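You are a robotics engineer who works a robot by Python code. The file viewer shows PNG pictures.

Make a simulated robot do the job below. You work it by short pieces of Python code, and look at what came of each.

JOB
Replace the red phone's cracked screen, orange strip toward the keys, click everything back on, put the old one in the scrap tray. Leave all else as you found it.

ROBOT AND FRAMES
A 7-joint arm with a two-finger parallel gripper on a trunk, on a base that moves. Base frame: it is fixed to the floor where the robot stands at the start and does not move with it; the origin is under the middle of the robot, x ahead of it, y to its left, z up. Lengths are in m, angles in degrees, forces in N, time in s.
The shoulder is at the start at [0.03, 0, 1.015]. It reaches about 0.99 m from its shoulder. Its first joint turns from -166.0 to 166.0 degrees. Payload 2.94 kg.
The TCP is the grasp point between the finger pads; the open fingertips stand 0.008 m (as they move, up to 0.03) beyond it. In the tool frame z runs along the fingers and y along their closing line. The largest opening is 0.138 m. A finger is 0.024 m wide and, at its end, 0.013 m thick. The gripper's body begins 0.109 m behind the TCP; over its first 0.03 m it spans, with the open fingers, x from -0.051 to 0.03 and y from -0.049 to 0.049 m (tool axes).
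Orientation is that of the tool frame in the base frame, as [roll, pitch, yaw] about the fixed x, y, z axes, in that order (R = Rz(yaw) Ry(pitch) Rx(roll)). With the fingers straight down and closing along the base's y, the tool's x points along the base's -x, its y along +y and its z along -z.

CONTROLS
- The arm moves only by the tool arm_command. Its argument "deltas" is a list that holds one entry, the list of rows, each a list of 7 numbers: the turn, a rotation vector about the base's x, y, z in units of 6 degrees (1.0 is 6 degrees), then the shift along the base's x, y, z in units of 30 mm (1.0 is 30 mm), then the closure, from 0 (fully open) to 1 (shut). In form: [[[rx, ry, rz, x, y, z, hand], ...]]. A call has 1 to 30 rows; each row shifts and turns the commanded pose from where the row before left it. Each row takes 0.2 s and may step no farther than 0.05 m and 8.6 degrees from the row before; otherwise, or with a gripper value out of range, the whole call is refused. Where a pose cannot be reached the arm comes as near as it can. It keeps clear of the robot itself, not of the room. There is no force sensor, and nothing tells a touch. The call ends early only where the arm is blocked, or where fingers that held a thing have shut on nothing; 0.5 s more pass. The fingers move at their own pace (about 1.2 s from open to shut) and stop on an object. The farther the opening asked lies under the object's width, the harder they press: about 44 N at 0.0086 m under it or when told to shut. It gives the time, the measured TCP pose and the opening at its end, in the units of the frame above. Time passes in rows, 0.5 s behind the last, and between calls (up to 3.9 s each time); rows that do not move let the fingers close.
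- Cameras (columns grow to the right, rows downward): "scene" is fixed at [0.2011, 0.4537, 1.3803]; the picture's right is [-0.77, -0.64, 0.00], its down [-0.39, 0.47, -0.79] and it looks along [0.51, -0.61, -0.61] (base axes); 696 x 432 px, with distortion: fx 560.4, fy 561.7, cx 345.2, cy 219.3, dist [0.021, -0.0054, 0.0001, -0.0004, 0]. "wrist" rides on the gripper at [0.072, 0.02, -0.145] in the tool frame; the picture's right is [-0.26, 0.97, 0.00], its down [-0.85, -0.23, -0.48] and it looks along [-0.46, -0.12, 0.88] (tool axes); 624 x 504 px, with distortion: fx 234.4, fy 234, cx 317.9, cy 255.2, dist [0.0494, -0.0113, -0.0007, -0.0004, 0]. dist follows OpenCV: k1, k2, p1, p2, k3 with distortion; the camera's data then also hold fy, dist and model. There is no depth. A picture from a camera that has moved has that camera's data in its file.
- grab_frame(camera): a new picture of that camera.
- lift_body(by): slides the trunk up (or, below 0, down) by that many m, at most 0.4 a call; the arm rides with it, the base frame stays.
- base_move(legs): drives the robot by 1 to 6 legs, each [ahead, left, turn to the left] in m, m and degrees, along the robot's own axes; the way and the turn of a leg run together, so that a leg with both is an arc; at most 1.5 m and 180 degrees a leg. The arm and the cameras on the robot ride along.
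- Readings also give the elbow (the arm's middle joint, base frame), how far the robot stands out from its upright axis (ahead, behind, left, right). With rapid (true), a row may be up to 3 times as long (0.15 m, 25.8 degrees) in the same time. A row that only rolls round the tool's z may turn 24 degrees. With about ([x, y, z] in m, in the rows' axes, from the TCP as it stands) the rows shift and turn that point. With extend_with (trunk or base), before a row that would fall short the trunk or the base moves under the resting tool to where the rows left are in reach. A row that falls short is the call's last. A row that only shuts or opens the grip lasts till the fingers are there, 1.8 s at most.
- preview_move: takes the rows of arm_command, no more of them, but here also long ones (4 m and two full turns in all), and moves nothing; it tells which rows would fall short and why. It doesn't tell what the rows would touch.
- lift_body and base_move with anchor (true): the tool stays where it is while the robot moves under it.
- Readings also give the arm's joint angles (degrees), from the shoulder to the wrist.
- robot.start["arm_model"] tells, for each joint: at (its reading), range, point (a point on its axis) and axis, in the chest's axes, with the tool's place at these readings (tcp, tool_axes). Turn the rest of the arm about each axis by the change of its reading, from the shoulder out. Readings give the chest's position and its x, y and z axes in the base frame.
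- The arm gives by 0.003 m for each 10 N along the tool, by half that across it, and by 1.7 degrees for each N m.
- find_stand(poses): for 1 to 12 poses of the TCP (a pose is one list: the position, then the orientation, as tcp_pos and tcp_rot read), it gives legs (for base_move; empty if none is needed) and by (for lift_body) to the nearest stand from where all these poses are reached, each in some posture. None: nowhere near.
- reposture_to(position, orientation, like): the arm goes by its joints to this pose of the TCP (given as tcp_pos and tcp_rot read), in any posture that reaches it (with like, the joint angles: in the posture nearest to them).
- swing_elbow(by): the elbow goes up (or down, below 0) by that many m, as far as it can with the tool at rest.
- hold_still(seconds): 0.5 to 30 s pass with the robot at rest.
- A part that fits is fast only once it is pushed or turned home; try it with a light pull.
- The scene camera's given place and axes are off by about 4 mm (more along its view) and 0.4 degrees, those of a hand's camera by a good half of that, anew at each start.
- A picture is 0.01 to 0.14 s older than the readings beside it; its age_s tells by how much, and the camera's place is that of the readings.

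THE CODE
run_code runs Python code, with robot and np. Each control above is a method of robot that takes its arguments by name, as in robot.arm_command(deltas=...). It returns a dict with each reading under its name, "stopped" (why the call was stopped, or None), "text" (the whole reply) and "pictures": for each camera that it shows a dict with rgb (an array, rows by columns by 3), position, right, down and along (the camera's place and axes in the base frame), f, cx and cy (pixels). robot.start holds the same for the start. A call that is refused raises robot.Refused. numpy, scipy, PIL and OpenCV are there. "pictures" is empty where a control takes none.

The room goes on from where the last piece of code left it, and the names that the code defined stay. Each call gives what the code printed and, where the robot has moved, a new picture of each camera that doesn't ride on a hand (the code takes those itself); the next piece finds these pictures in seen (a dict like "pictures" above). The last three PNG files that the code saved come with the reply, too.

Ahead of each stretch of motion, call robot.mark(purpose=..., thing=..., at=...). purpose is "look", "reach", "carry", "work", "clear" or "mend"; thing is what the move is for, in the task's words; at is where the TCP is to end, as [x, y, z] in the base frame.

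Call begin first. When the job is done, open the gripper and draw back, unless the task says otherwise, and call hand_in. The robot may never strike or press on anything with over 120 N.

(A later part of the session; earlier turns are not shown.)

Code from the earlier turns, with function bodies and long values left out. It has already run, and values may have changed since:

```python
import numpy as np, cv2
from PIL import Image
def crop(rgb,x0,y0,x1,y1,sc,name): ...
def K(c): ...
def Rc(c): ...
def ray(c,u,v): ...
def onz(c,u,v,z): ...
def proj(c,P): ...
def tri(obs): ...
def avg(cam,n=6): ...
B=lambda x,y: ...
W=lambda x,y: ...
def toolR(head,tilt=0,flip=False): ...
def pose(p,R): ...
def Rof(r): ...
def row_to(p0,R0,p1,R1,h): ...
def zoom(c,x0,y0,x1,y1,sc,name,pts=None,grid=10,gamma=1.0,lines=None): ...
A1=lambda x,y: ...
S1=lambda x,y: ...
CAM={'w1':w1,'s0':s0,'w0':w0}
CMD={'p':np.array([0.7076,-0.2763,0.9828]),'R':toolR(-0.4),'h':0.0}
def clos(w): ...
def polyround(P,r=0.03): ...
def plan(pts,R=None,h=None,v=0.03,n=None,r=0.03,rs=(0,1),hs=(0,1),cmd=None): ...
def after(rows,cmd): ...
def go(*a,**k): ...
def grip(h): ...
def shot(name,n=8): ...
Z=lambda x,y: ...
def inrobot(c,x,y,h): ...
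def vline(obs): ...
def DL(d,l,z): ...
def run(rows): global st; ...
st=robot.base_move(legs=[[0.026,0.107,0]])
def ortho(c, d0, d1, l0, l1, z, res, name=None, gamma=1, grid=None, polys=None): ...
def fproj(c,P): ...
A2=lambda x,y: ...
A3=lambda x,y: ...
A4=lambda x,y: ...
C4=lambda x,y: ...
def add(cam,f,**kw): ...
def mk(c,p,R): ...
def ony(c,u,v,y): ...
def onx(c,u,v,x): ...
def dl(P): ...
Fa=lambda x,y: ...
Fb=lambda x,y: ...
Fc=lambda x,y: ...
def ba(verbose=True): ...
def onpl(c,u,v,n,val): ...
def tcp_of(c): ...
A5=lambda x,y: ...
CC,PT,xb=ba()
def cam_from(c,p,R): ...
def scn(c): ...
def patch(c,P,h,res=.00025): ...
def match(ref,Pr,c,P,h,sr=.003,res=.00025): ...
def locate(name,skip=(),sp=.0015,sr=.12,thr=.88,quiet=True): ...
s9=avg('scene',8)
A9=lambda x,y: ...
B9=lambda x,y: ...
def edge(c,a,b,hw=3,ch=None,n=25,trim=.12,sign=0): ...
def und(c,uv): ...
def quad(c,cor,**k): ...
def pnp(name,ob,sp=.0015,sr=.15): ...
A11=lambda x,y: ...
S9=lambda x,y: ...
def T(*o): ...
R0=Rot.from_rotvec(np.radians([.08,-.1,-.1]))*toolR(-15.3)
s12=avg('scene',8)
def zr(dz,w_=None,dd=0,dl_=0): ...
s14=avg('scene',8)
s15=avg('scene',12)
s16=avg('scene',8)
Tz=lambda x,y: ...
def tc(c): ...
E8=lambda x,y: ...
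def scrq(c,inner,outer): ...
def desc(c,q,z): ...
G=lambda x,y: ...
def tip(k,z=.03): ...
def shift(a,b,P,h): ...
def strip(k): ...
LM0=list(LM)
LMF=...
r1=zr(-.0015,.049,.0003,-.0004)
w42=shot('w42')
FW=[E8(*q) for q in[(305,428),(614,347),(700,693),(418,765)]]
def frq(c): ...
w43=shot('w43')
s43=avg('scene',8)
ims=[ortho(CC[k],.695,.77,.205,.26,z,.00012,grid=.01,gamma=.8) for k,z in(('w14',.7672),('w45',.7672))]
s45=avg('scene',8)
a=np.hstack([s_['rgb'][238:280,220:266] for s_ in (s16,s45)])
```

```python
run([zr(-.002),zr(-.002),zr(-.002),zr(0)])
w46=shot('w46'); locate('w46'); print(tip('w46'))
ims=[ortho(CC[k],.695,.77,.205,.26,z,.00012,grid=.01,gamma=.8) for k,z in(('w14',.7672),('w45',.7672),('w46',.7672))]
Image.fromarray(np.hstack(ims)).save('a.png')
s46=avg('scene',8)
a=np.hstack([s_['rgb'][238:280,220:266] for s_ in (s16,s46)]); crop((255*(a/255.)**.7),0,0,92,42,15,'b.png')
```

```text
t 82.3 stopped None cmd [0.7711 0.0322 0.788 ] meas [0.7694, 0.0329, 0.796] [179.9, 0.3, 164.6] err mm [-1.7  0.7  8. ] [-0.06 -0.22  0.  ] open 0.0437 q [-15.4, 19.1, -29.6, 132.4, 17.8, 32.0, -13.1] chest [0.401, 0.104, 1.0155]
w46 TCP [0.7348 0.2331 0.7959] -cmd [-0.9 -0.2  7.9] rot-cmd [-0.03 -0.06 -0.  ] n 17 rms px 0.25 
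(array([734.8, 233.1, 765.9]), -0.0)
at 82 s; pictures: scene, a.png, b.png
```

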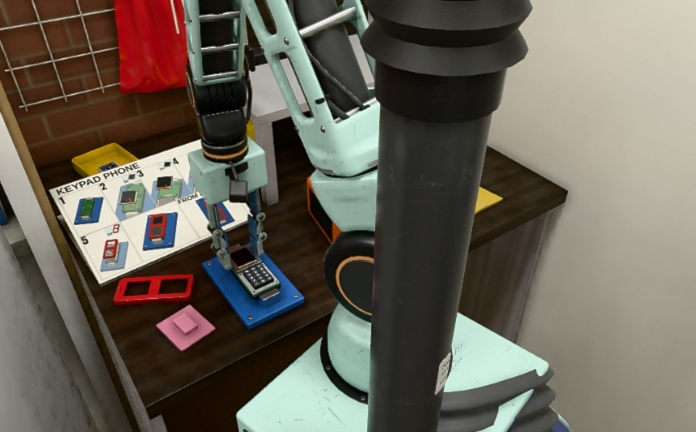

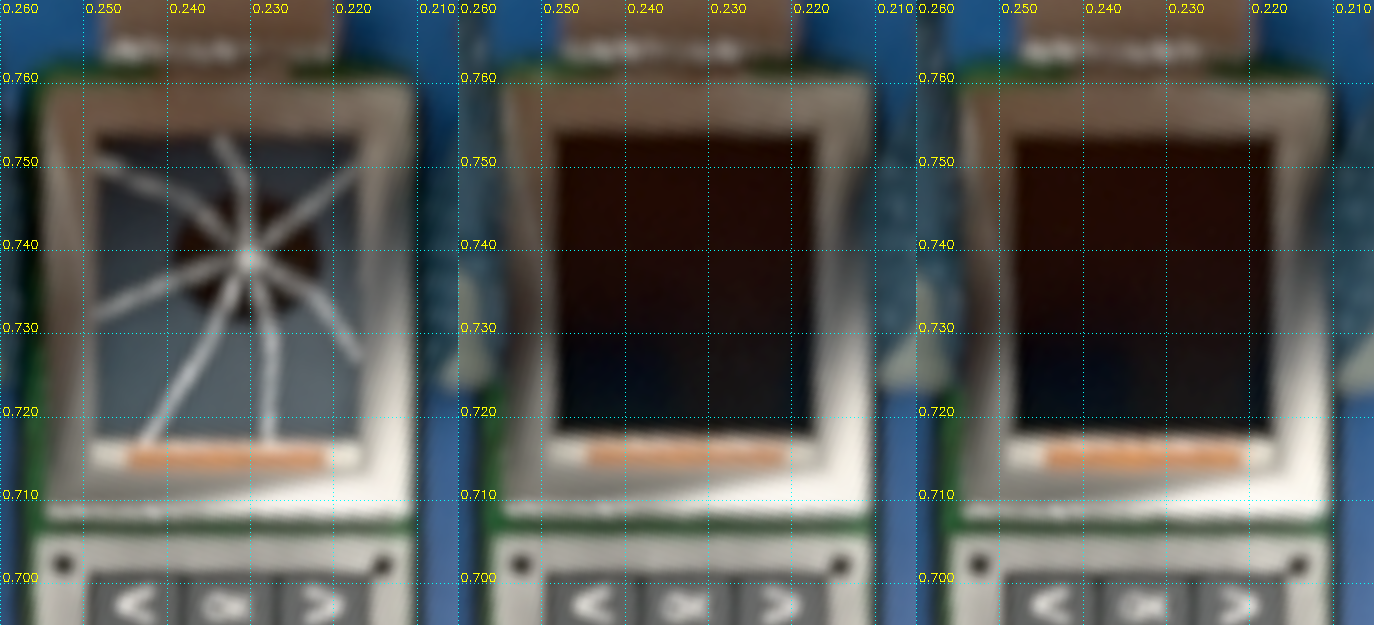

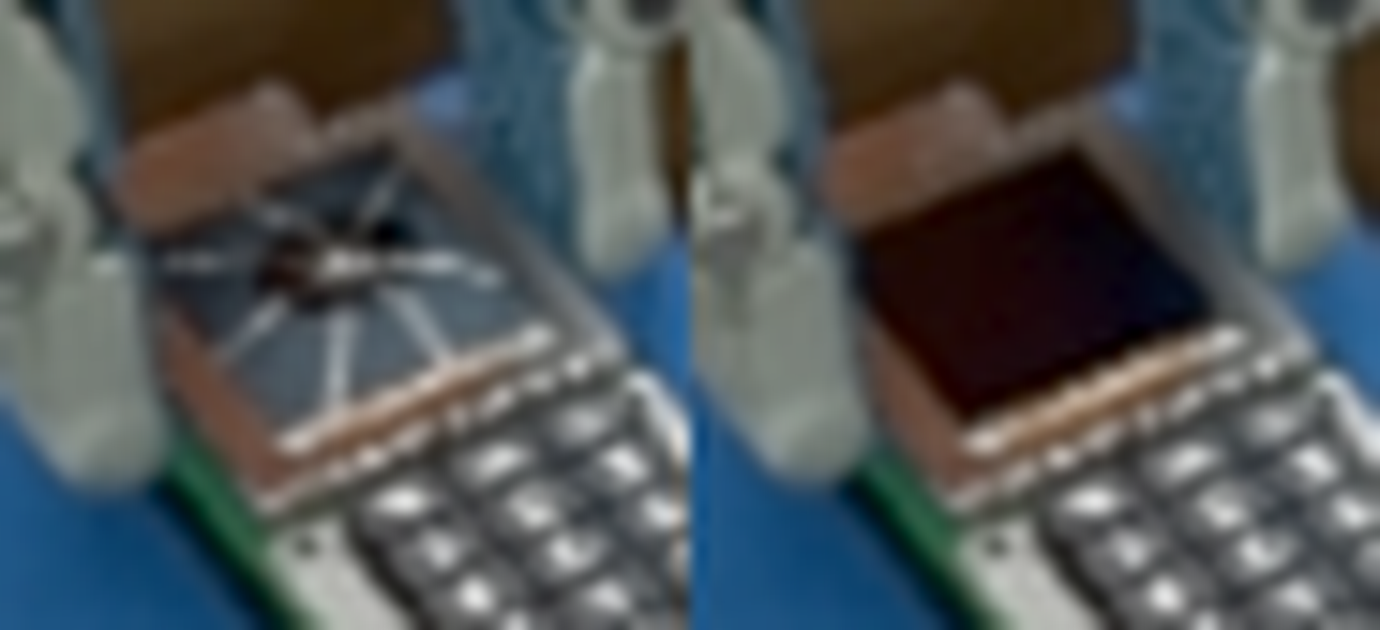

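```python
robot.mark(purpose='work',thing="screen's metal frame (light pull)",at=list(DL(.7352,.2332,.796)))
run([zr(.004),zr(.004),zr(.0015),zr(.0008)])
w47=shot('w47'); locate('w47'); print(tip('w47'))
s47=avg('scene',8)
a=np.hstack([s_['rgb'][238:280,220:266] for s_ in (s46,s47)]); crop((255*(a/255.)**.7),0,0,92,42,15,'b.png')
for k in('w45','w46','w47'): print(k,shift('w46',k,DL(.7105,.218,.7672),.003),shift('w46',k,DL(.7535,.2475,.7672),.003),shift('w46',k,DL(.7535,.218,.7672),.003))
```

```text
t 83.4 stopped None cmd [0.7711 0.0322 0.7983] meas [0.7725, 0.0328, 0.7987] [-180.0, 0.2, 164.6] err mm [1.4 0.6 0.4] [-0.13 -0.09 -0.  ] open 0.0437 q [-15.7, 18.5, -29.9, 132.3, 17.1, 32.5, -12.5] chest [0.4021, 0.1047, 1.0155]
w47 TCP [0.7354 0.2329 0.7982] -cmd [-0.3 -0.4 -0.1] rot-cmd [-0.05  0.07 -0.06] n 17 rms px 0.23 
(array([735.4, 232.9, 768.2]), -0.06)
w45 (array([ 0.38, -0.26]), 0.997) (array([ 0.5 , -0.03]), 0.998) (array([0.44, 0.02]), 0.998)
w46 (array([-0.01,  0.01]), 1.0) (array([-0., -0.]), 1.0) (array([0., 0.]), 1.0)
w47 (array([ 1.16, -0.69]), 0.994) (array([ 1.61, -0.43]), 0.995) (array([ 1.49, -0.65]), 0.997)
at 83 s; pictures: scene, b.png
```

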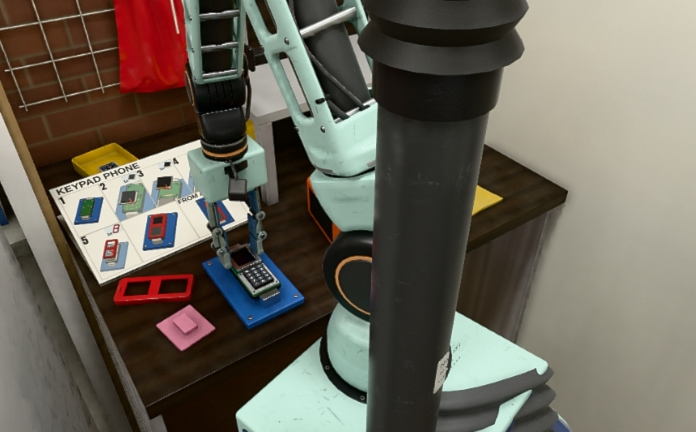

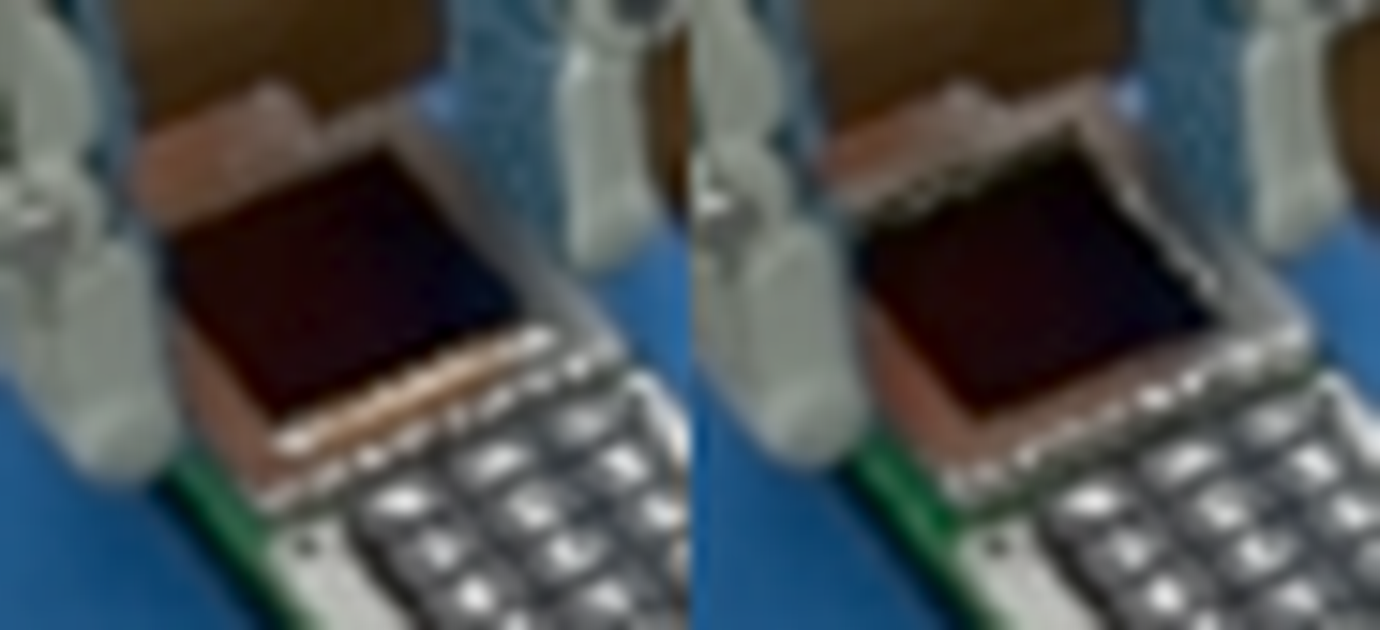

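```python
robot.mark(purpose='work',thing="screen's metal frame (grip it higher to press it home)",at=list(DL(.7352,.2332,.798)))
run([zr(-.001),zr(-.001)])
w48=shot('w48'); locate('w48'); print(tip('w48'))
run([zr(0,.049),zr(0,.049)])
w49=shot('w49'); locate('w49'); print(tip('w49'))
def fsh(k,ref='w46'): return [shift(ref,k,DL(d,l,.7672),.003) for d,l in((.7105,.218),(.7535,.2475),(.7535,.218))]
for k in('w48','w49'): print(k,fsh(k))
s49=avg('scene',8)
a=np.hstack([s_['rgb'][238:280,220:266] for s_ in (s12,s49)]); crop((255*(a/255.)**.7),0,0,92,42,15,'b.png')
ims=[ortho(CC[k],.695,.77,.205,.26,z,.00012,grid=.01,gamma=.8) for k,z in(('w14',.7672),('w46',.7672),('w49',.7672))]
Image.fromarray(np.hstack(ims)).save('a.png')
```

```text
t 84.0 stopped None cmd [0.7711 0.0322 0.7963] meas [0.7712, 0.0338, 0.7969] [-180.0, 0.2, 164.6] err mm [0.1 1.6 0.6] [-0.13 -0.09 -0.  ] open 0.0437 q [-15.5, 18.8, -29.7, 132.4, 17.5, 32.1, -12.8] chest [0.4021, 0.1048, 1.0155]
w48 TCP [0.7354 0.2329 0.7968] -cmd [-0.3 -0.4  0.5] rot-cmd [-0.04  0.04 -0.03] n 17 rms px 0.25 
(array([735.5, 232.9, 766.8]), -0.03)
t 85.0 stopped None cmd [0.7711 0.0322 0.7963] meas [0.771, 0.0339, 0.7967] [-180.0, 0.2, 164.6] err mm [-0.1  1.7  0.4] [-0.13 -0.09 -0.  ] open 0.0484 q [-15.5, 18.8, -29.6, 132.5, 17.5, 32.0, -12.8] chest [0.4021, 0.1047, 1.0155]
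w49 TCP [0.735  0.2331 0.7964] -cmd [-0.7 -0.2  0.1] rot-cmd [-0.08  0.01 -0.01] n 18 rms px 0.29 
(array([735. , 233.1, 766.4]), -0.01)
w48 [(array([ 0.87, -0.39]), 0.998), (array([ 1.11, -0.37]), 0.998), (array([ 1.03, -0.39]), 0.999)]
w49 [(array([-0.09,  1.43]), 0.995), (array([ 0.17, -0.19]), 0.992), (array([0.24, 0.12]), 0.995)]
at 85 s; pictures: scene, b.png, a.png
```

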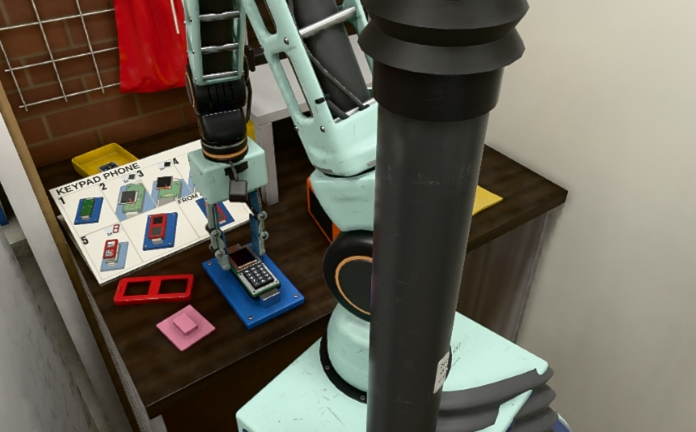

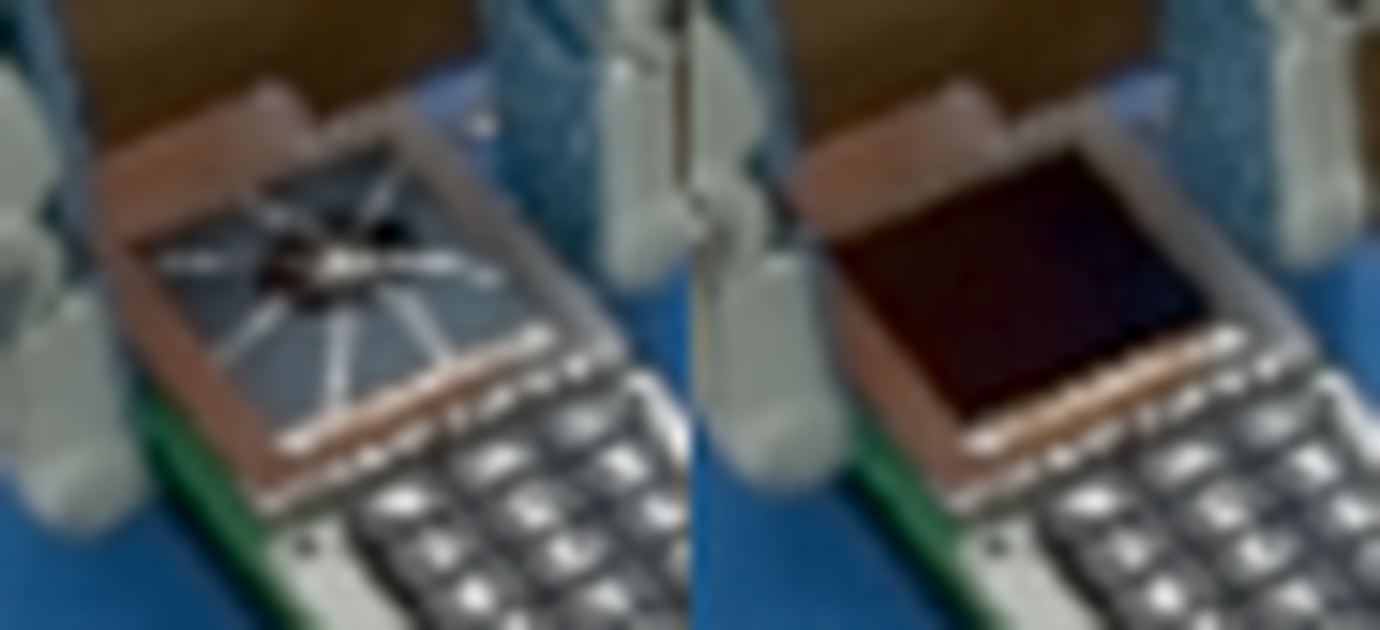

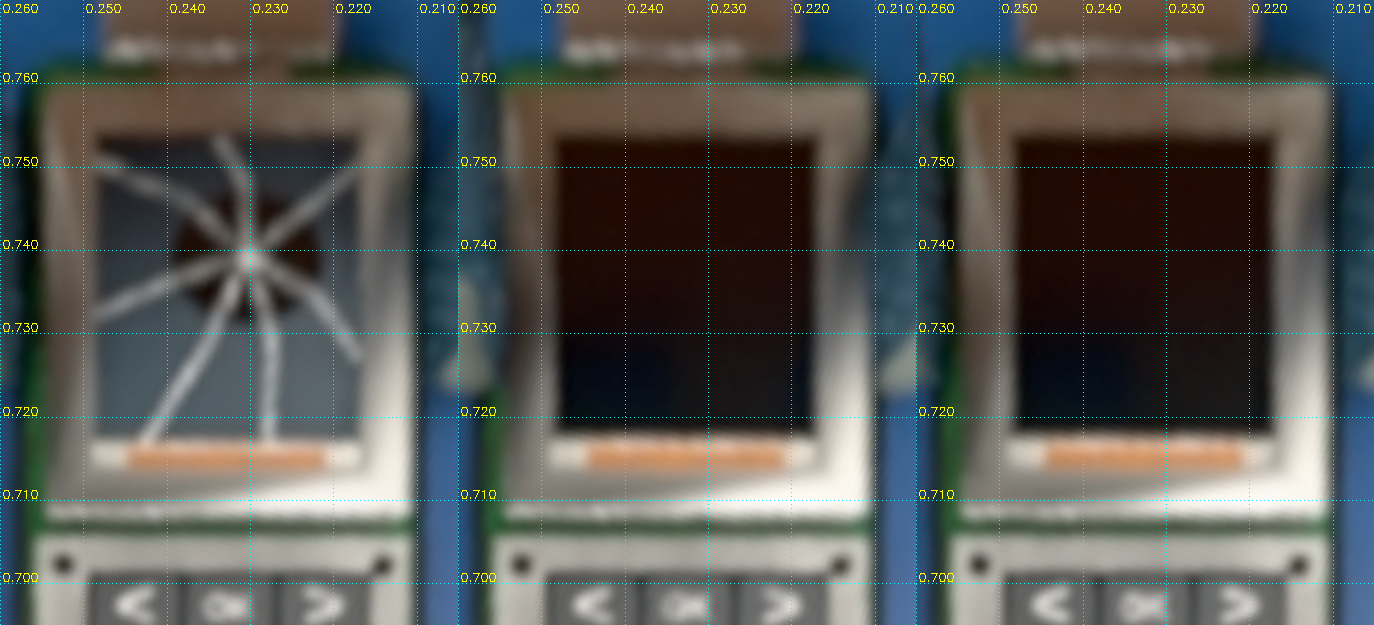

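```python
s49=avg('scene',16)
def prof(s_):
    a=np.array([220+262/15-.5,238+502/15-.5]);b=np.array([220+590/15-.5,238+358/15-.5]); g=s_['rgb'].astype(float).mean(2); o=[]
    for x in range(237,260):
        y=int(round(a[1]+(b[1]-a[1])*(x-a[0])/(b[0]-a[0]))); o+=[g[y,x],g[y+1,x]]
    return np.array(o)
ref=prof(s15)
for n_,s_ in dict(s9=s9,s12=s12,s14=s14,s16=s16,s45=s45,s46=s46,s47=s47,s49=s49).items():
    v=prof(s_); A=np.c_[v,np.ones_like(v)]; r_=ref-A@np.linalg.lstsq(A,ref,rcond=None)[0]; print(n_,round(r_.std(),2))
a=np.vstack([s_['rgb'][256:276,232:266] for s_ in (s15,s46,s49)]); Image.fromarray(a).resize((34*20,60*20),Image.NEAREST).save('a.png')
```

```text
s9 5.55
s12 0.71
s14 0.41
s16 0.82
s45 24.37
s46 7.22
s47 25.38
s49 5.96
at 85 s; pictures: a.png
```

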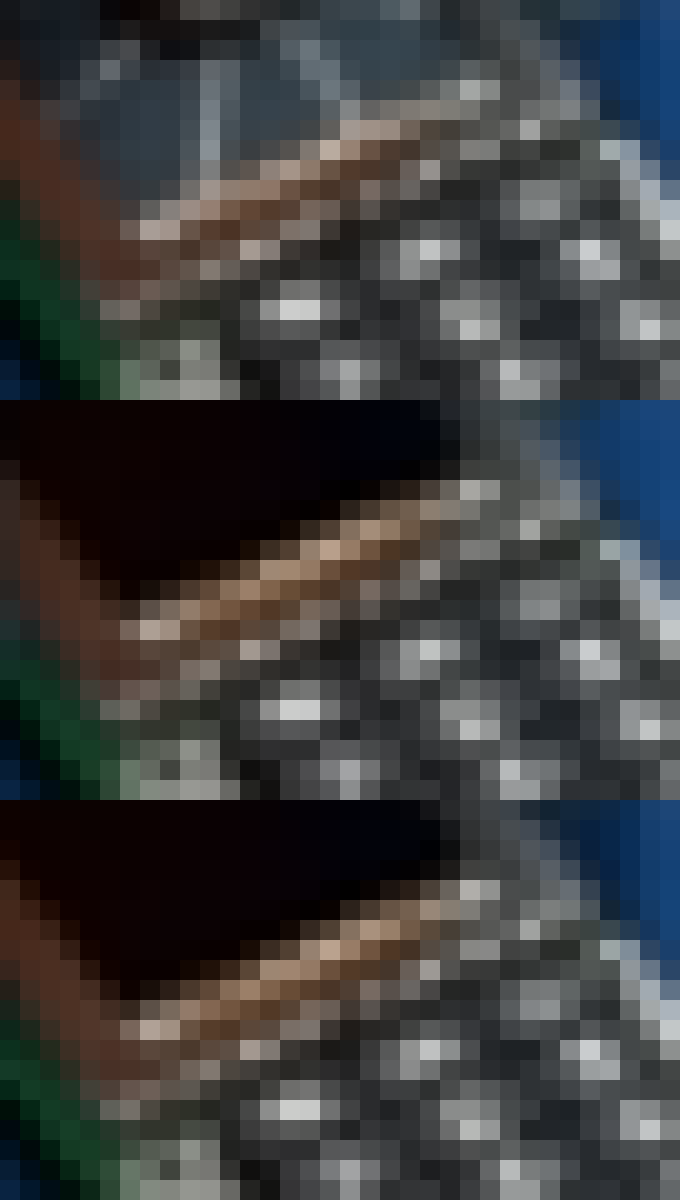

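```python
robot.mark(purpose='work',thing="screen's metal frame (light pull)",at=list(DL(.7352,.2332,.798)))
run([zr(.0011,.049,-.0002),zr(0,.049),zr(0,.037),zr(0,.037)])
w50=shot('w50'); locate('w50'); print(tip('w50'),fsh('w50','w49'))
run([zr(.0005),zr(.0005)])
w51=shot('w51'); locate('w51'); print(tip('w51'),fsh('w51','w49'))
def pr(s_):
    v=prof(s_); A=np.c_[v,np.ones_like(v)]; return round((ref-A@np.linalg.lstsq(A,ref,rcond=None)[0]).std(),2)
print(pr(avg('scene',8)))
```

```text
t 86.2 stopped None cmd [0.7709 0.0323 0.7974] meas [0.7706, 0.0348, 0.7976] [-180.0, 0.2, 164.6] err mm [-0.3  2.5  0.2] [-0.13 -0.09 -0.  ] open 0.043 q [-15.7, 18.5, -29.8, 132.6, 17.2, 32.2, -12.5] chest [0.4021, 0.1047, 1.0155]
w50 TCP [0.7342 0.2332 0.7975] -cmd [-1.3 -0.1  0.1] rot-cmd [-0.07  0.02 -0.06] n 17 rms px 0.24 
(array([734.2, 233.2, 767.5]), -0.06) [(array([-0.15,  1.38]), 0.996), (array([-0.14,  0.15]), 0.992), (array([-0.17, -0.11]), 0.997)]
t 87.5 stopped None cmd [0.7709 0.0323 0.7984] meas [0.7701, 0.0334, 0.8001] [179.9, 0.3, 164.6] err mm [-0.8  1.1  1.7] [-0.06 -0.22  0.  ] open 0.043 q [-15.9, 18.2, -30.0, 132.5, 17.0, 32.5, -12.3] chest [0.402, 0.1047, 1.0156]
w51 TCP [0.7343 0.2331 0.7995] -cmd [-1.2 -0.2  1.1] rot-cmd [-0.02 -0.03 -0.05] n 17 rms px 0.25 
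(array([734.3, 233.2, 769.5]), -0.05) [(array([ 0.51, -0.57]), 0.986), (array([0.91, 0.01]), 0.992), (array([ 0.72, -0.51]), 0.994)]
28.59
at 87 s; pictures: scene
```

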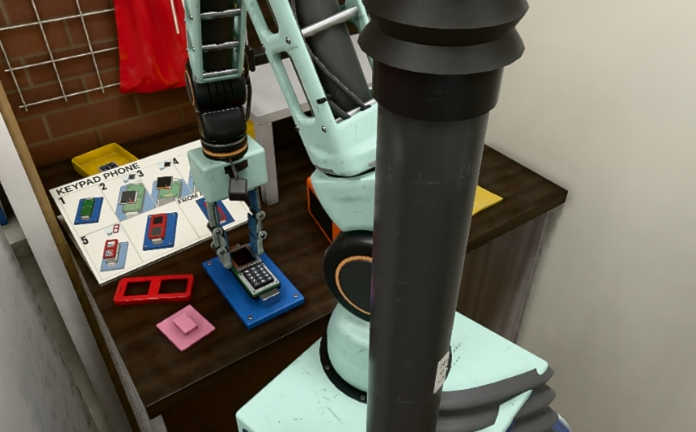

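```python
robot.mark(purpose='work',thing="screen's metal frame (press it home again)",at=list(DL(.7343,.2332,.7975)))
NSH=[52]
def obs(refk='w50',scene=True):
    k='w%d'%NSH[0]; NSH[0]+=1; shot(k,5); locate(k); print('   ',tip(k),[x[0] if x else None for x in fsh(k,refk)],'pattern',pr(avg('scene',4)) if scene else '',st['chest axes'][0]); return k
run([zr(.003),zr(.004),zr(-.001),zr(-.003)])
k=obs(); tp=tip(k)
ed,el=(734.35-tp[0][0])/1000,(233.2-tp[0][1])/1000
assert abs(ed)<.0012 and abs(el)<.0012
run([zr(-.001,None,ed,el),zr(-.002),zr(-.002),zr(-.001)]); k=obs()
run([zr(-.002),zr(-.002),zr(-.002),zr(-.001),zr(0)]); k=obs()
zoom(CAM[k],255,160,385,300,8,'a.png',gamma=.7)
```

```text
t 89.4 stopped None cmd [0.7709 0.0323 0.8014] meas [0.7704, 0.0328, 0.8002] [-180.0, 0.2, 164.6] err mm [-0.5  0.5 -1.2] [-0.13 -0.09 -0.  ] open 0.043 q [-16.0, 17.9, -30.1, 132.4, 16.6, 32.8, -11.9] chest [0.4022, 0.1047, 1.0155]
w52 TCP [0.7345 0.2333 0.8011] -cmd [-1.  -0.  -0.3] rot-cmd [-0.03  0.01 -0.07] n 17 rms px 0.24 
    (array([734.6, 233.3, 771.1]), -0.07) [None, None, array([ 1.93, -0.62])] pattern 25.14 [1.0, -0.0079, -0.0001]
t 90.4 stopped None cmd [0.7707 0.0323 0.7954] meas [0.7697, 0.0336, 0.7969] [179.9, 0.3, 164.6] err mm [-1.   1.3  1.5] [-0.06 -0.22  0.  ] open 0.043 q [-15.4, 18.5, -29.6, 132.6, 17.3, 32.1, -12.7] chest [0.4019, 0.1049, 1.0156]
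w53 TCP [0.7345 0.233  0.7978] -cmd [-0.8 -0.2  2.4] rot-cmd [-0.05  0.   -0.06] n 17 rms px 0.22 
    (array([734.5, 233. , 767.8]), -0.06) [array([0.2 , 1.63]), array([ 0.46, -0.2 ]), array([ 0.31, -0.25])] pattern 23.01 [1.0, -0.0078, 0.0003]
t 91.5 stopped None cmd [0.7707 0.0323 0.7884] meas [0.7698, 0.0339, 0.7962] [179.9, 0.3, 164.6] err mm [-0.9  1.6  7.8] [-0.06 -0.22  0.  ] open 0.043 q [-15.2, 18.9, -29.3, 132.5, 17.6, 31.8, -12.9] chest [0.4006, 0.1053, 1.015]
w54 TCP [0.7344 0.2331 0.796 ] -cmd [-0.8 -0.1  7.6] rot-cmd [-0.05 -0.09 -0.07] n 17 rms px 0.23 
    (array([734.5, 233.2, 766. ]), -0.07) [array([-0.07,  0.37]), array([ 0.04, -0.01]), array([-0.08,  0.  ])] pattern 9.53 [1.0, -0.0079, 0.0015]
at 92 s; pictures: scene, a.png
```

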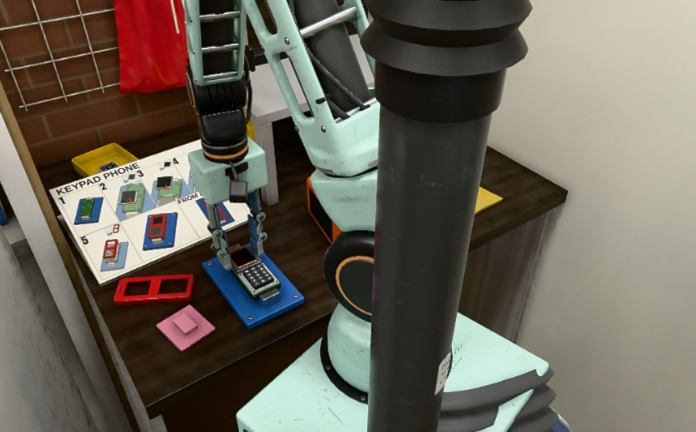

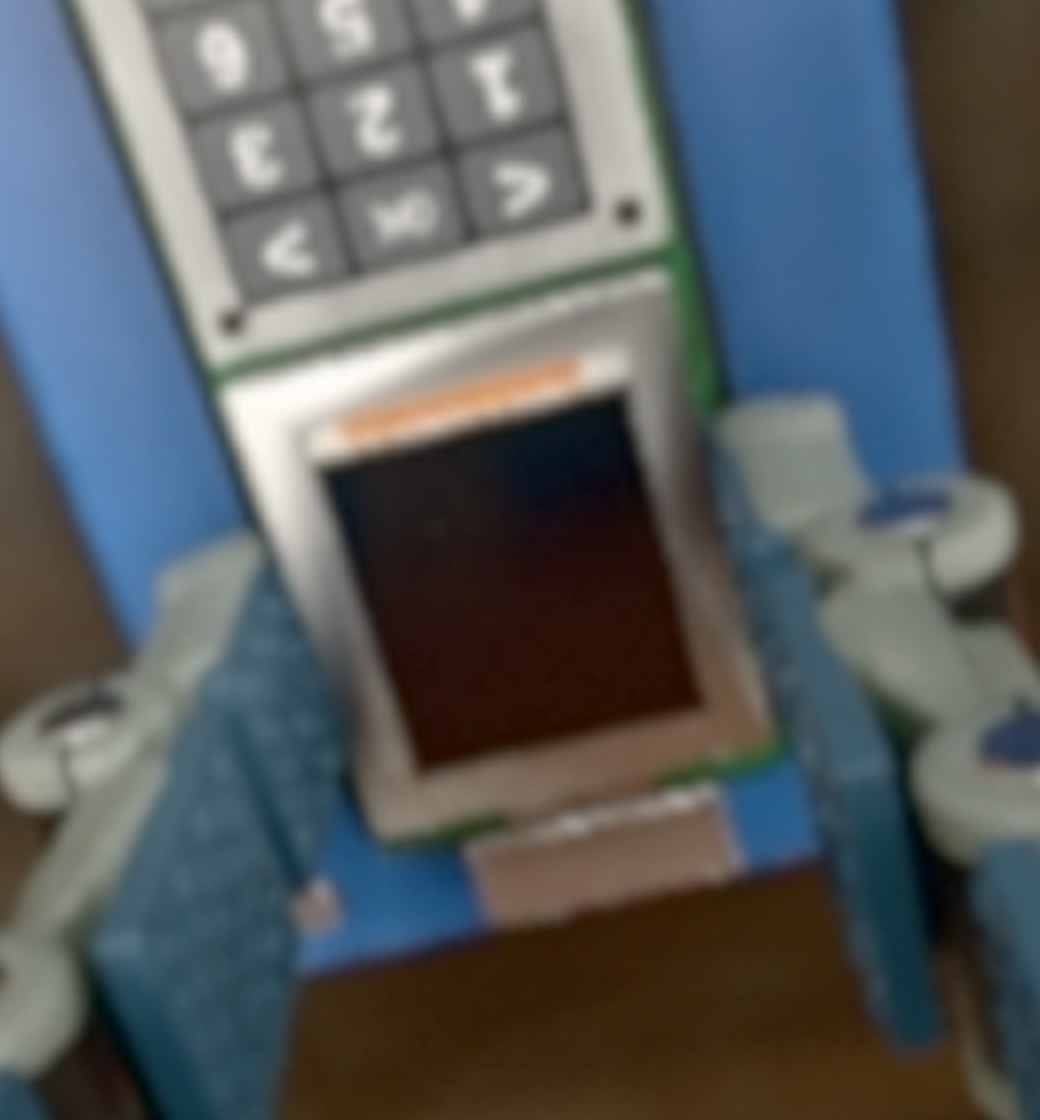

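```python
def inhand(k,refk='w50'):
    # picture shift of the frame's far window corners and near edge against a reference picture
    o=[]
    for u,v in(E8(420,770),E8(702,702)):
        T_=cv2.getRectSubPix(CAM[refk]['rgb'],(9,9),(u,v)).astype(np.float32);I=cv2.getRectSubPix(CAM[k]['rgb'],(15,15),(u,v)).astype(np.float32)
        up=lambda a:cv2.resize(a,None,fx=10,fy=10,interpolation=cv2.INTER_CUBIC)
        m=cv2.matchTemplate(up(I),up(T_)[10:-10,10:-10],cv2.TM_CCOEFF_NORMED);i,j=np.unravel_index(m.argmax(),m.shape);o.append(((j-40)/10,(i-40)/10))
    return np.array(o).ravel()
for k in('w45','w46','w47','w48','w49','w50','w51','w53','w54'): print(k,inhand(k),tip(k))
robot.mark(purpose='work',thing="screen's metal frame (light pull)",at=list(DL(.7343,.2332,.7965)))
run([zr(.002),zr(.002),zr(.0015),zr(.001)]); k=obs('w54'); print(inhand(k))
run([zr(.0008),zr(.0008),zr(.0007)]); k=obs('w54'); print(inhand(k))
```

```text
w45 [-0.2 -0.2 -0.1 -0.1] (array([735. , 233.2, 767.1]), -0.01)
w46 [-0.2  0.1  0.1  0.2] (array([734.8, 233.1, 765.9]), -0.0)
w47 [-0.3 -0.1 -0.1  0.1] (array([735.4, 232.9, 768.2]), -0.06)
w48 [-0.2  0.1  0.   0.2] (array([735.5, 232.9, 766.8]), -0.03)
w49 [ 0.   0.  -0.2  0. ] (array([735. , 233.1, 766.4]), -0.01)
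w50 [0. 0. 0. 0.] (array([734.2, 233.2, 767.5]), -0.06)
w51 [-0.1 -0.2 -0.1  0. ] (array([734.3, 233.2, 769.5]), -0.05)
w53 [-0.1 -0.1  0.   0. ] (array([734.5, 233. , 767.8]), -0.06)
w54 [-0.1  0.5  0.1  0.5] (array([734.5, 233.2, 766. ]), -0.07)
t 92.5 stopped None cmd [0.7707 0.0323 0.7949] meas [0.7698, 0.0339, 0.7962] [-180.0, 0.3, 164.6] err mm [-0.9  1.6  1.3] [-0.16 -0.19 -0.  ] open 0.043 q [-15.4, 18.6, -29.4, 132.7, 17.3, 31.8, -12.6] chest [0.4015, 0.1046, 1.0151]
w55 TCP [0.7344 0.2331 0.796 ] -cmd [-0.8 -0.1  1.1] rot-cmd [-0.07 -0.08 -0.07] n 17 rms px 0.22 
    (array([734.5, 233.2, 766. ]), -0.07) [array([-0.01,  0.  ]), array([-0.02, -0.01]), array([0.07, 0.02])] pattern 9.89 [1.0, -0.0079, 0.0]
[-0.1  0.6  0.1  0.5]
t 93.2 stopped None cmd [0.7707 0.0323 0.7972] meas [0.7715, 0.0335, 0.7979] [179.9, 0.3, 164.6] err mm [0.8 1.2 0.7] [-0.06 -0.22  0.  ] open 0.043 q [-15.5, 18.4, -29.6, 132.5, 17.0, 32.3, -12.3] chest [0.4014, 0.1046, 1.0154]
w56 TCP [0.7344 0.2331 0.7977] -cmd [-0.8 -0.1  0.5] rot-cmd [-0.03 -0.05 -0.08] n 17 rms px 0.23 
    (array([734.5, 233.1, 767.7]), -0.08) [array([ 0.4 , -0.33]), array([ 0.84, -0.14]), array([ 0.82, -0.28])] pattern 26.54 [1.0, -0.0078, 0.0001]
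[-0.1  0.4  0.   0.5]
at 93 s; pictures: scene
```

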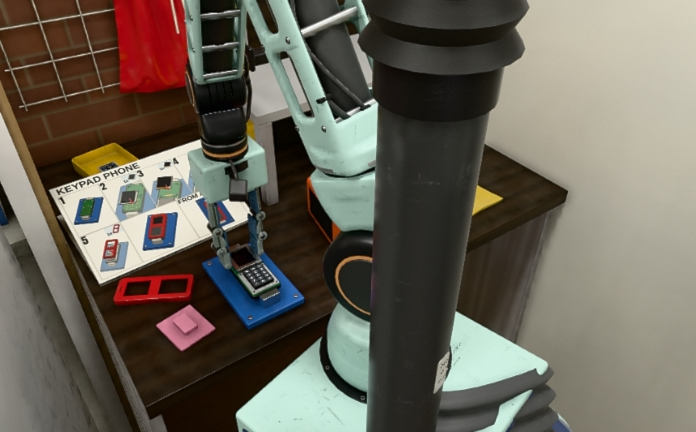

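```python
robot.mark(purpose='work',thing="screen's metal frame (press it home from above)",at=list(DL(.7343,.2332,.80)))
run([zr(.004),zr(.004),zr(0),zr(-.004),zr(-.003),zr(-.002),zr(-.001),zr(0,.049),zr(0,.049)])
k=obs('w49')
run([zr(.004,.049),zr(.005,.049),zr(0,.031),zr(-.002,.031),zr(-.003,.031),zr(-.001,.031)])
k=obs('w49')
zoom(CAM[k],255,160,385,300,8,'a.png',gamma=.7)
s_=avg('scene',8); zoom(s_,212,232,292,302,15,'c.png',gamma=.7)
```

```text
t 95.7 stopped None cmd [0.7707 0.0323 0.7952] meas [0.7713, 0.0329, 0.796] [-180.0, 0.2, 164.6] err mm [0.6 0.6 0.8] [-0.13 -0.09 -0.  ] open 0.0484 q [-15.3, 18.7, -29.2, 132.5, 17.3, 32.0, -12.4] chest [0.4015, 0.1046, 1.0153]
w57 TCP [0.7351 0.234  0.7964] -cmd [-0.2  0.8  1.2] rot-cmd [-0.08 -0.05 -0.05] n 18 rms px 0.33 
    (array([735.1, 234. , 766.4]), -0.05) [array([0.14, 1.07]), array([0.15, 0.29]), array([0.07, 0.3 ])] pattern 12.65 [1.0, -0.0079, 0.0]
t 97.6 stopped None cmd [0.7707 0.0323 0.7982] meas [0.7728, 0.0335, 0.8006] [-180.0, 0.3, 164.6] err mm [2.1 1.2 2.4] [-0.16 -0.19 -0.  ] open 0.0307 q [-15.6, 18.1, -29.6, 132.1, 16.6, 32.7, -11.8] chest [0.4013, 0.1046, 1.0155]
w58 TCP [0.7364 0.2336 0.8012] -cmd [1.1 0.4 3. ] rot-cmd [-0.05 -0.07 -0.08] n 17 rms px 0.31 
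    (array([736.5, 233.6, 771.2]), -0.08) [array([ 0.28, -0.  ]), array([-0.28, -0.35]), array([-0.4,  0.4])] pattern 18.82 [1.0, -0.0079, 0.0003]
at 98 s; pictures: scene, a.png, c.png
```

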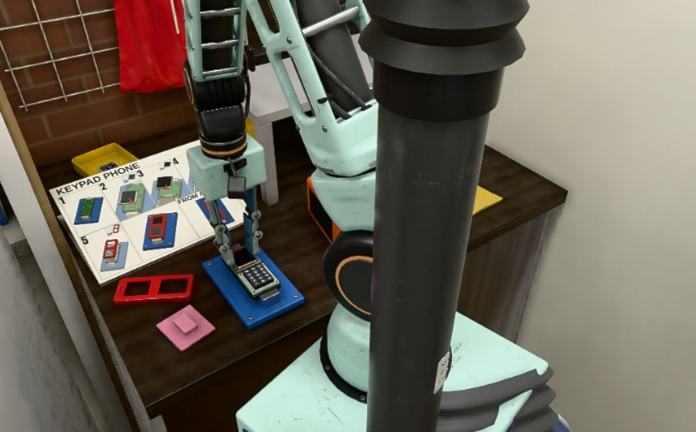

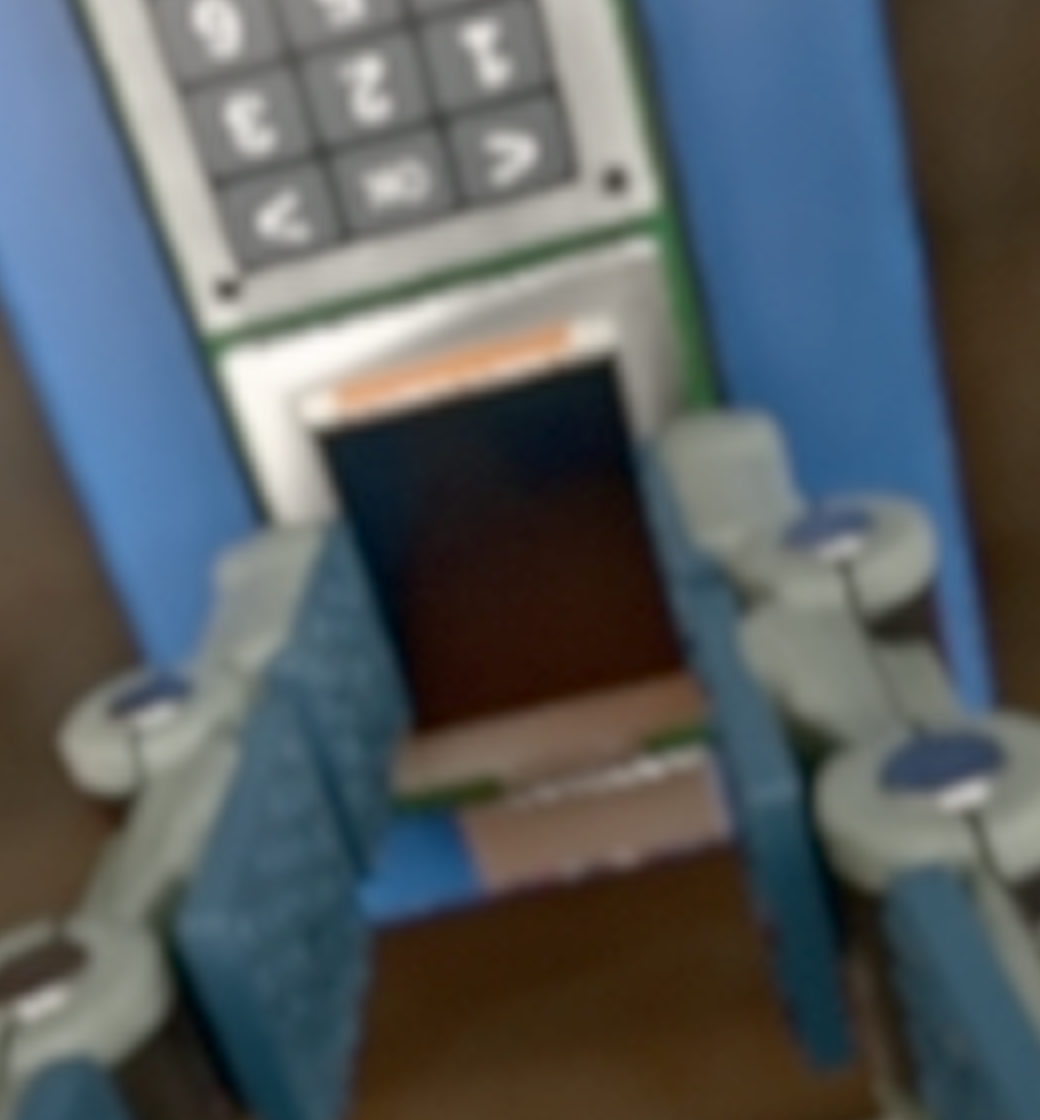

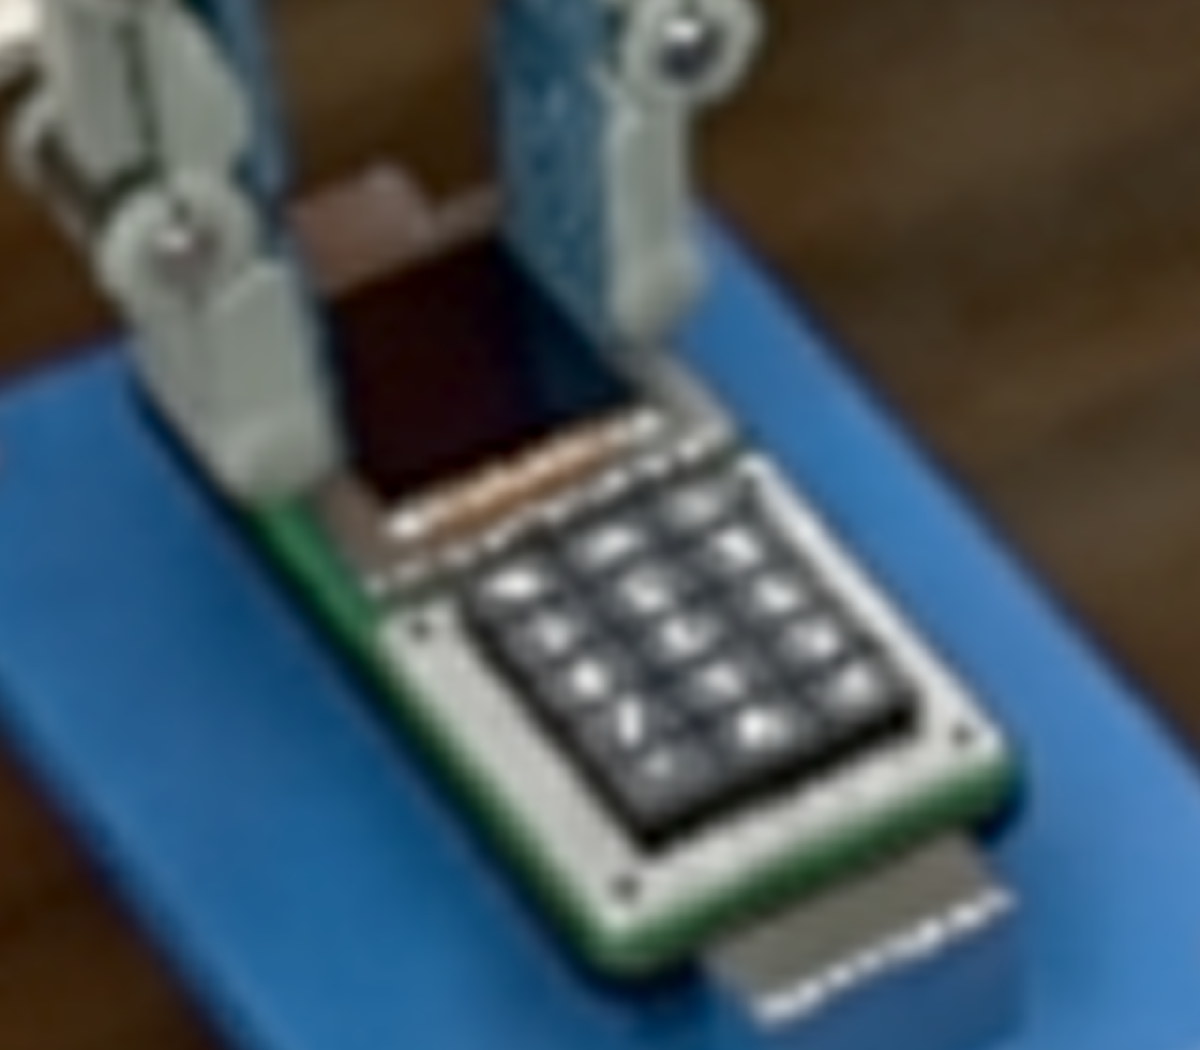

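```python
sA=s_
run([zr(-.002),zr(-.002),zr(-.0015),zr(-.001),zr(0)])
k=obs('w58'); sB=avg('scene',8)
run([zr(.004),zr(.005),zr(.004)])
k=obs('w49'); sC=avg('scene',8)
a=np.vstack([s_['rgb'][256:276,232:266] for s_ in (s15,sA,sB,sC)]); Image.fromarray((255*(a/255.)**.7).astype(np.uint8)).resize((34*16,80*16),Image.NEAREST).save('a.png')
ims=[ortho(CC[k_],.695,.77,.205,.26,z,.00012,grid=.01,gamma=.8) for k_,z in(('w14',.7672),('w57',.7672),(k,.7672))]
Image.fromarray(np.hstack(ims)).save('b.png')
```

```text
t 98.7 stopped None cmd [0.7707 0.0323 0.7917] meas [0.7727, 0.0333, 0.8002] [179.9, 0.5, 164.5] err mm [2.  1.  8.5] [-0.12 -0.41 -0.1 ] open 0.0308 q [-15.4, 18.3, -29.4, 132.1, 16.8, 32.6, -12.1] chest [0.4005, 0.1038, 1.0169]
w59 TCP [0.7363 0.2334 0.8008] -cmd [1.1 0.2 9.1] rot-cmd [-0.02 -0.22 -0.1 ] n 17 rms px 0.28 
    (array([736.5, 233.5, 770.8]), -0.1) [array([ 0.03, -0.95]), array([ 0.1 , -0.03]), array([-0.18,  0.01])] pattern 24.09 [1.0, -0.0079, 0.0014]
t 99.6 stopped None cmd [0.7707 0.0323 0.8047] meas [0.7718, 0.0342, 0.8061] [179.9, 0.3, 164.4] err mm [1.1 1.9 1.4] [-0.06 -0.22 -0.2 ] open 0.0303 q [-16.0, 17.2, -30.0, 132.1, 15.7, 33.5, -11.0] chest [0.402, 0.105, 1.016]
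w60 TCP [0.7351 0.2333 0.8057] -cmd [-0.1  0.1  1. ] rot-cmd [-0.05 -0.07 -0.11] n 17 rms px 0.31 
    (array([735.2, 233.3, 775.7]), -0.11) [array([0.1 , 1.98]), array([-0.42, -0.61]), array([-0.41,  0.39])] pattern 12.81 [1.0, -0.0079, 0.0]
at 100 s; pictures: scene, a.png, b.png
```

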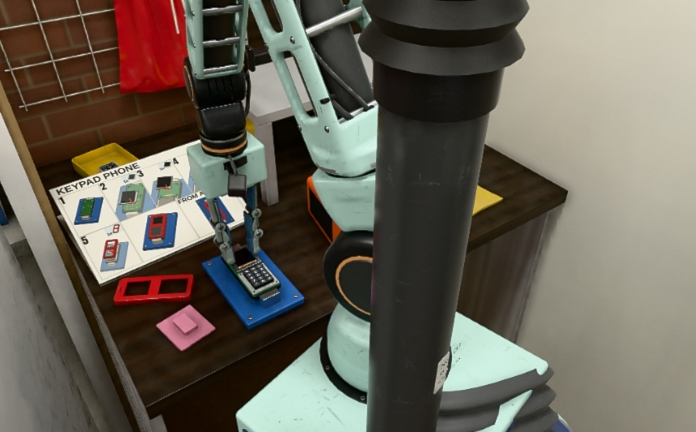

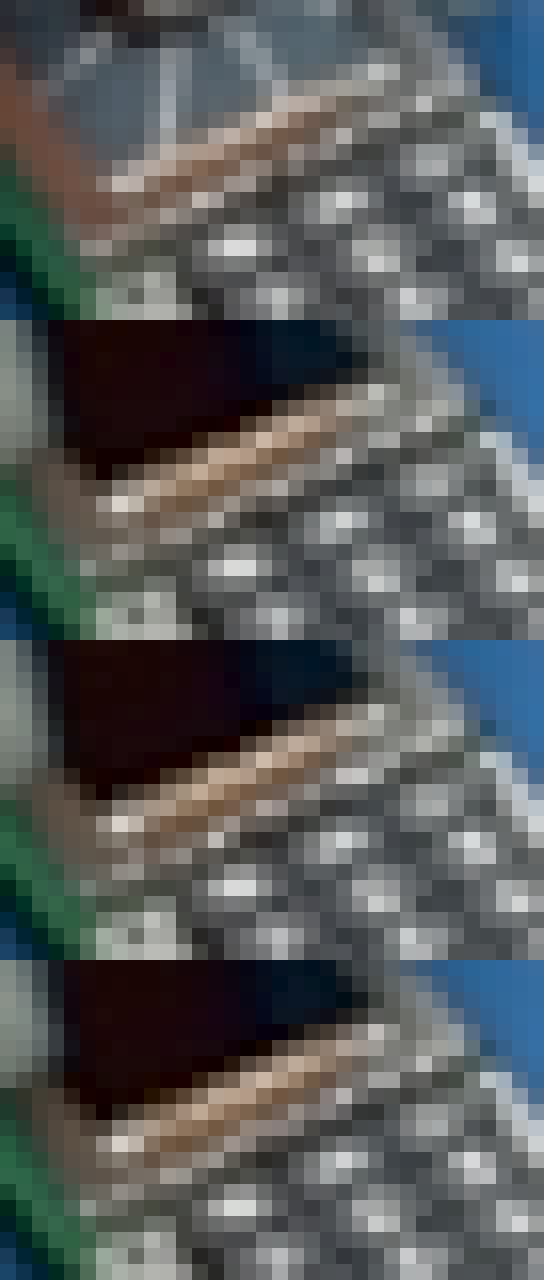

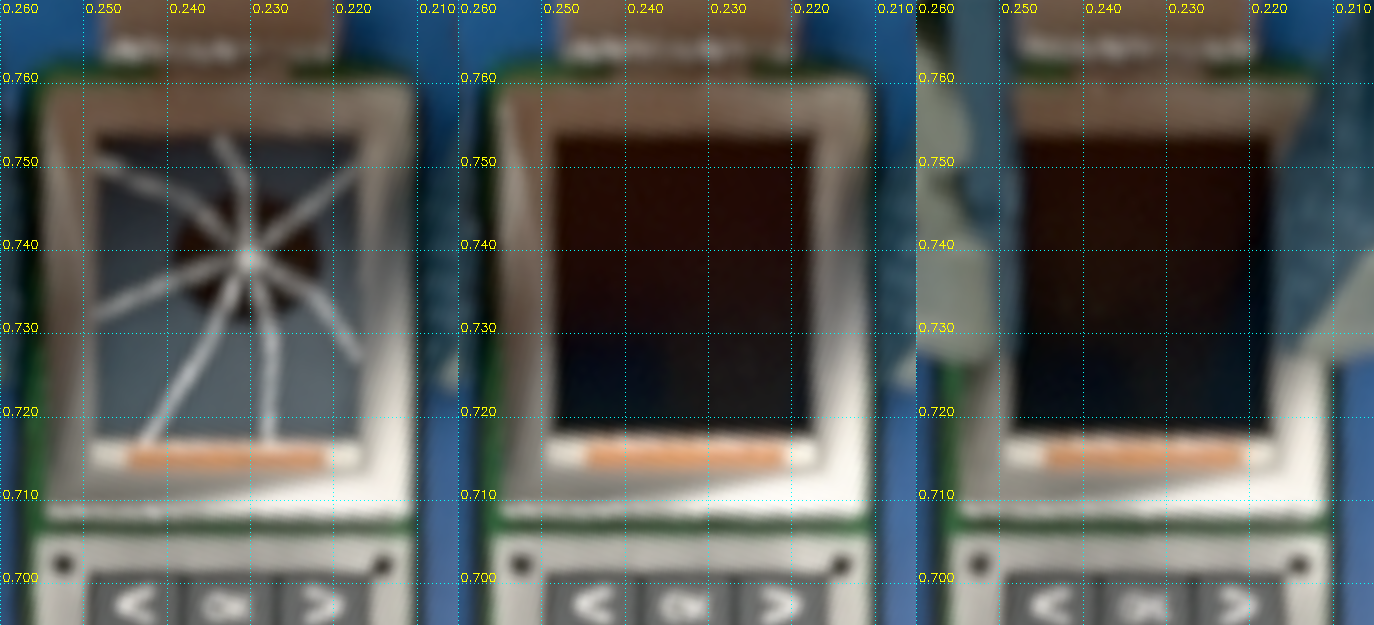

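```python
robot.mark(purpose='work',thing="screen's metal frame (light pull)",at=list(DL(.7345,.2334,.797)))
run([zr(0,.050),zr(-.003,.050,-.0003,.0002),zr(-.003,.050),zr(-.0022,.050),zr(0,.050),zr(0,.038),zr(0,.038)])
k0=obs('w57'); sD=avg('scene',8); ref=prof(sD)
run([zr(.0005),zr(.0005),zr(0)])
k=obs(k0); print(inhand(k,k0))
```

```text
t 102.0 stopped None cmd [0.7704 0.0325 0.7965] meas [0.7702, 0.0343, 0.7982] [180.0, 0.3, 164.4] err mm [-0.2  1.8  1.7] [-0.16 -0.19 -0.2 ] open 0.0435 q [-15.2, 18.4, -29.1, 132.7, 16.9, 32.0, -12.1] chest [0.402, 0.105, 1.0161]
w61 TCP [0.7339 0.2334 0.7972] -cmd [-1.   0.   0.7] rot-cmd [-0.04 -0.05 -0.1 ] n 17 rms px 0.23 
    (array([734. , 233.5, 767.2]), -0.1) [array([-0.02, -0.22]), array([-0.04,  0.26]), array([-0.15,  0.15])] pattern 11.76 [1.0, -0.0079, 0.0]
t 102.7 stopped None cmd [0.7704 0.0325 0.7975] meas [0.7702, 0.0343, 0.7982] [180.0, 0.3, 164.4] err mm [-0.2  1.8  0.7] [-0.16 -0.19 -0.2 ] open 0.0435 q [-15.2, 18.4, -29.1, 132.7, 16.9, 32.0, -12.1] chest [0.402, 0.105, 1.0161]
w62 TCP [0.7339 0.2334 0.7972] -cmd [-1.  -0.  -0.3] rot-cmd [-0.04 -0.05 -0.1 ] n 17 rms px 0.24 
    (array([734. , 233.4, 767.2]), -0.1) [array([-0.01,  0.07]), array([-0.02, -0.03]), array([-0.02,  0.  ])] pattern 3.29 [1.0, -0.0079, 0.0]
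[0. 0. 0. 0.]
at 103 s; pictures: scene
```

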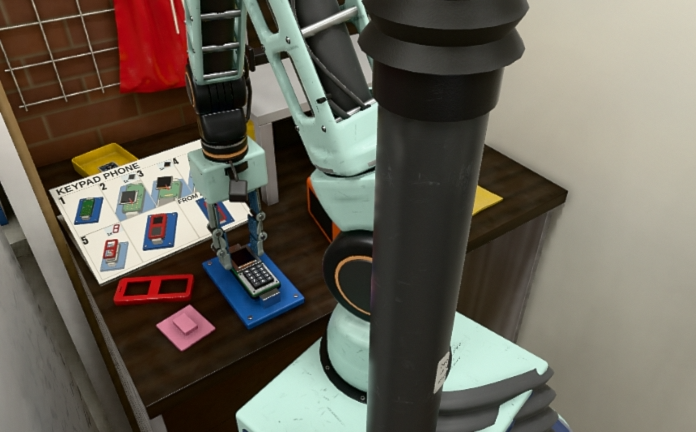

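```python
run([zr(.0005),zr(.0004),zr(0)])
k=obs(k0); print(inhand(k,k0))
```

```text
t 103.4 stopped None cmd [0.7704 0.0325 0.7984] meas [0.7702, 0.0343, 0.7982] [179.9, 0.3, 164.4] err mm [-0.2  1.8 -0.2] [-0.06 -0.22 -0.2 ] open 0.0435 q [-15.1, 18.3, -29.1, 132.7, 16.9, 32.0, -12.1] chest [0.4022, 0.105, 1.0161]
w63 TCP [0.7339 0.2334 0.7972] -cmd [-1.   0.  -1.2] rot-cmd [-0.02 -0.05 -0.1 ] n 17 rms px 0.24 
    (array([734. , 233.5, 767.2]), -0.1) [array([0.  , 0.01]), array([-0.01,  0.01]), array([-0.  , -0.01])] pattern 6.2 [1.0, -0.0079, -0.0002]
[0. 0. 0. 0.]
at 103 s; pictures: scene
```

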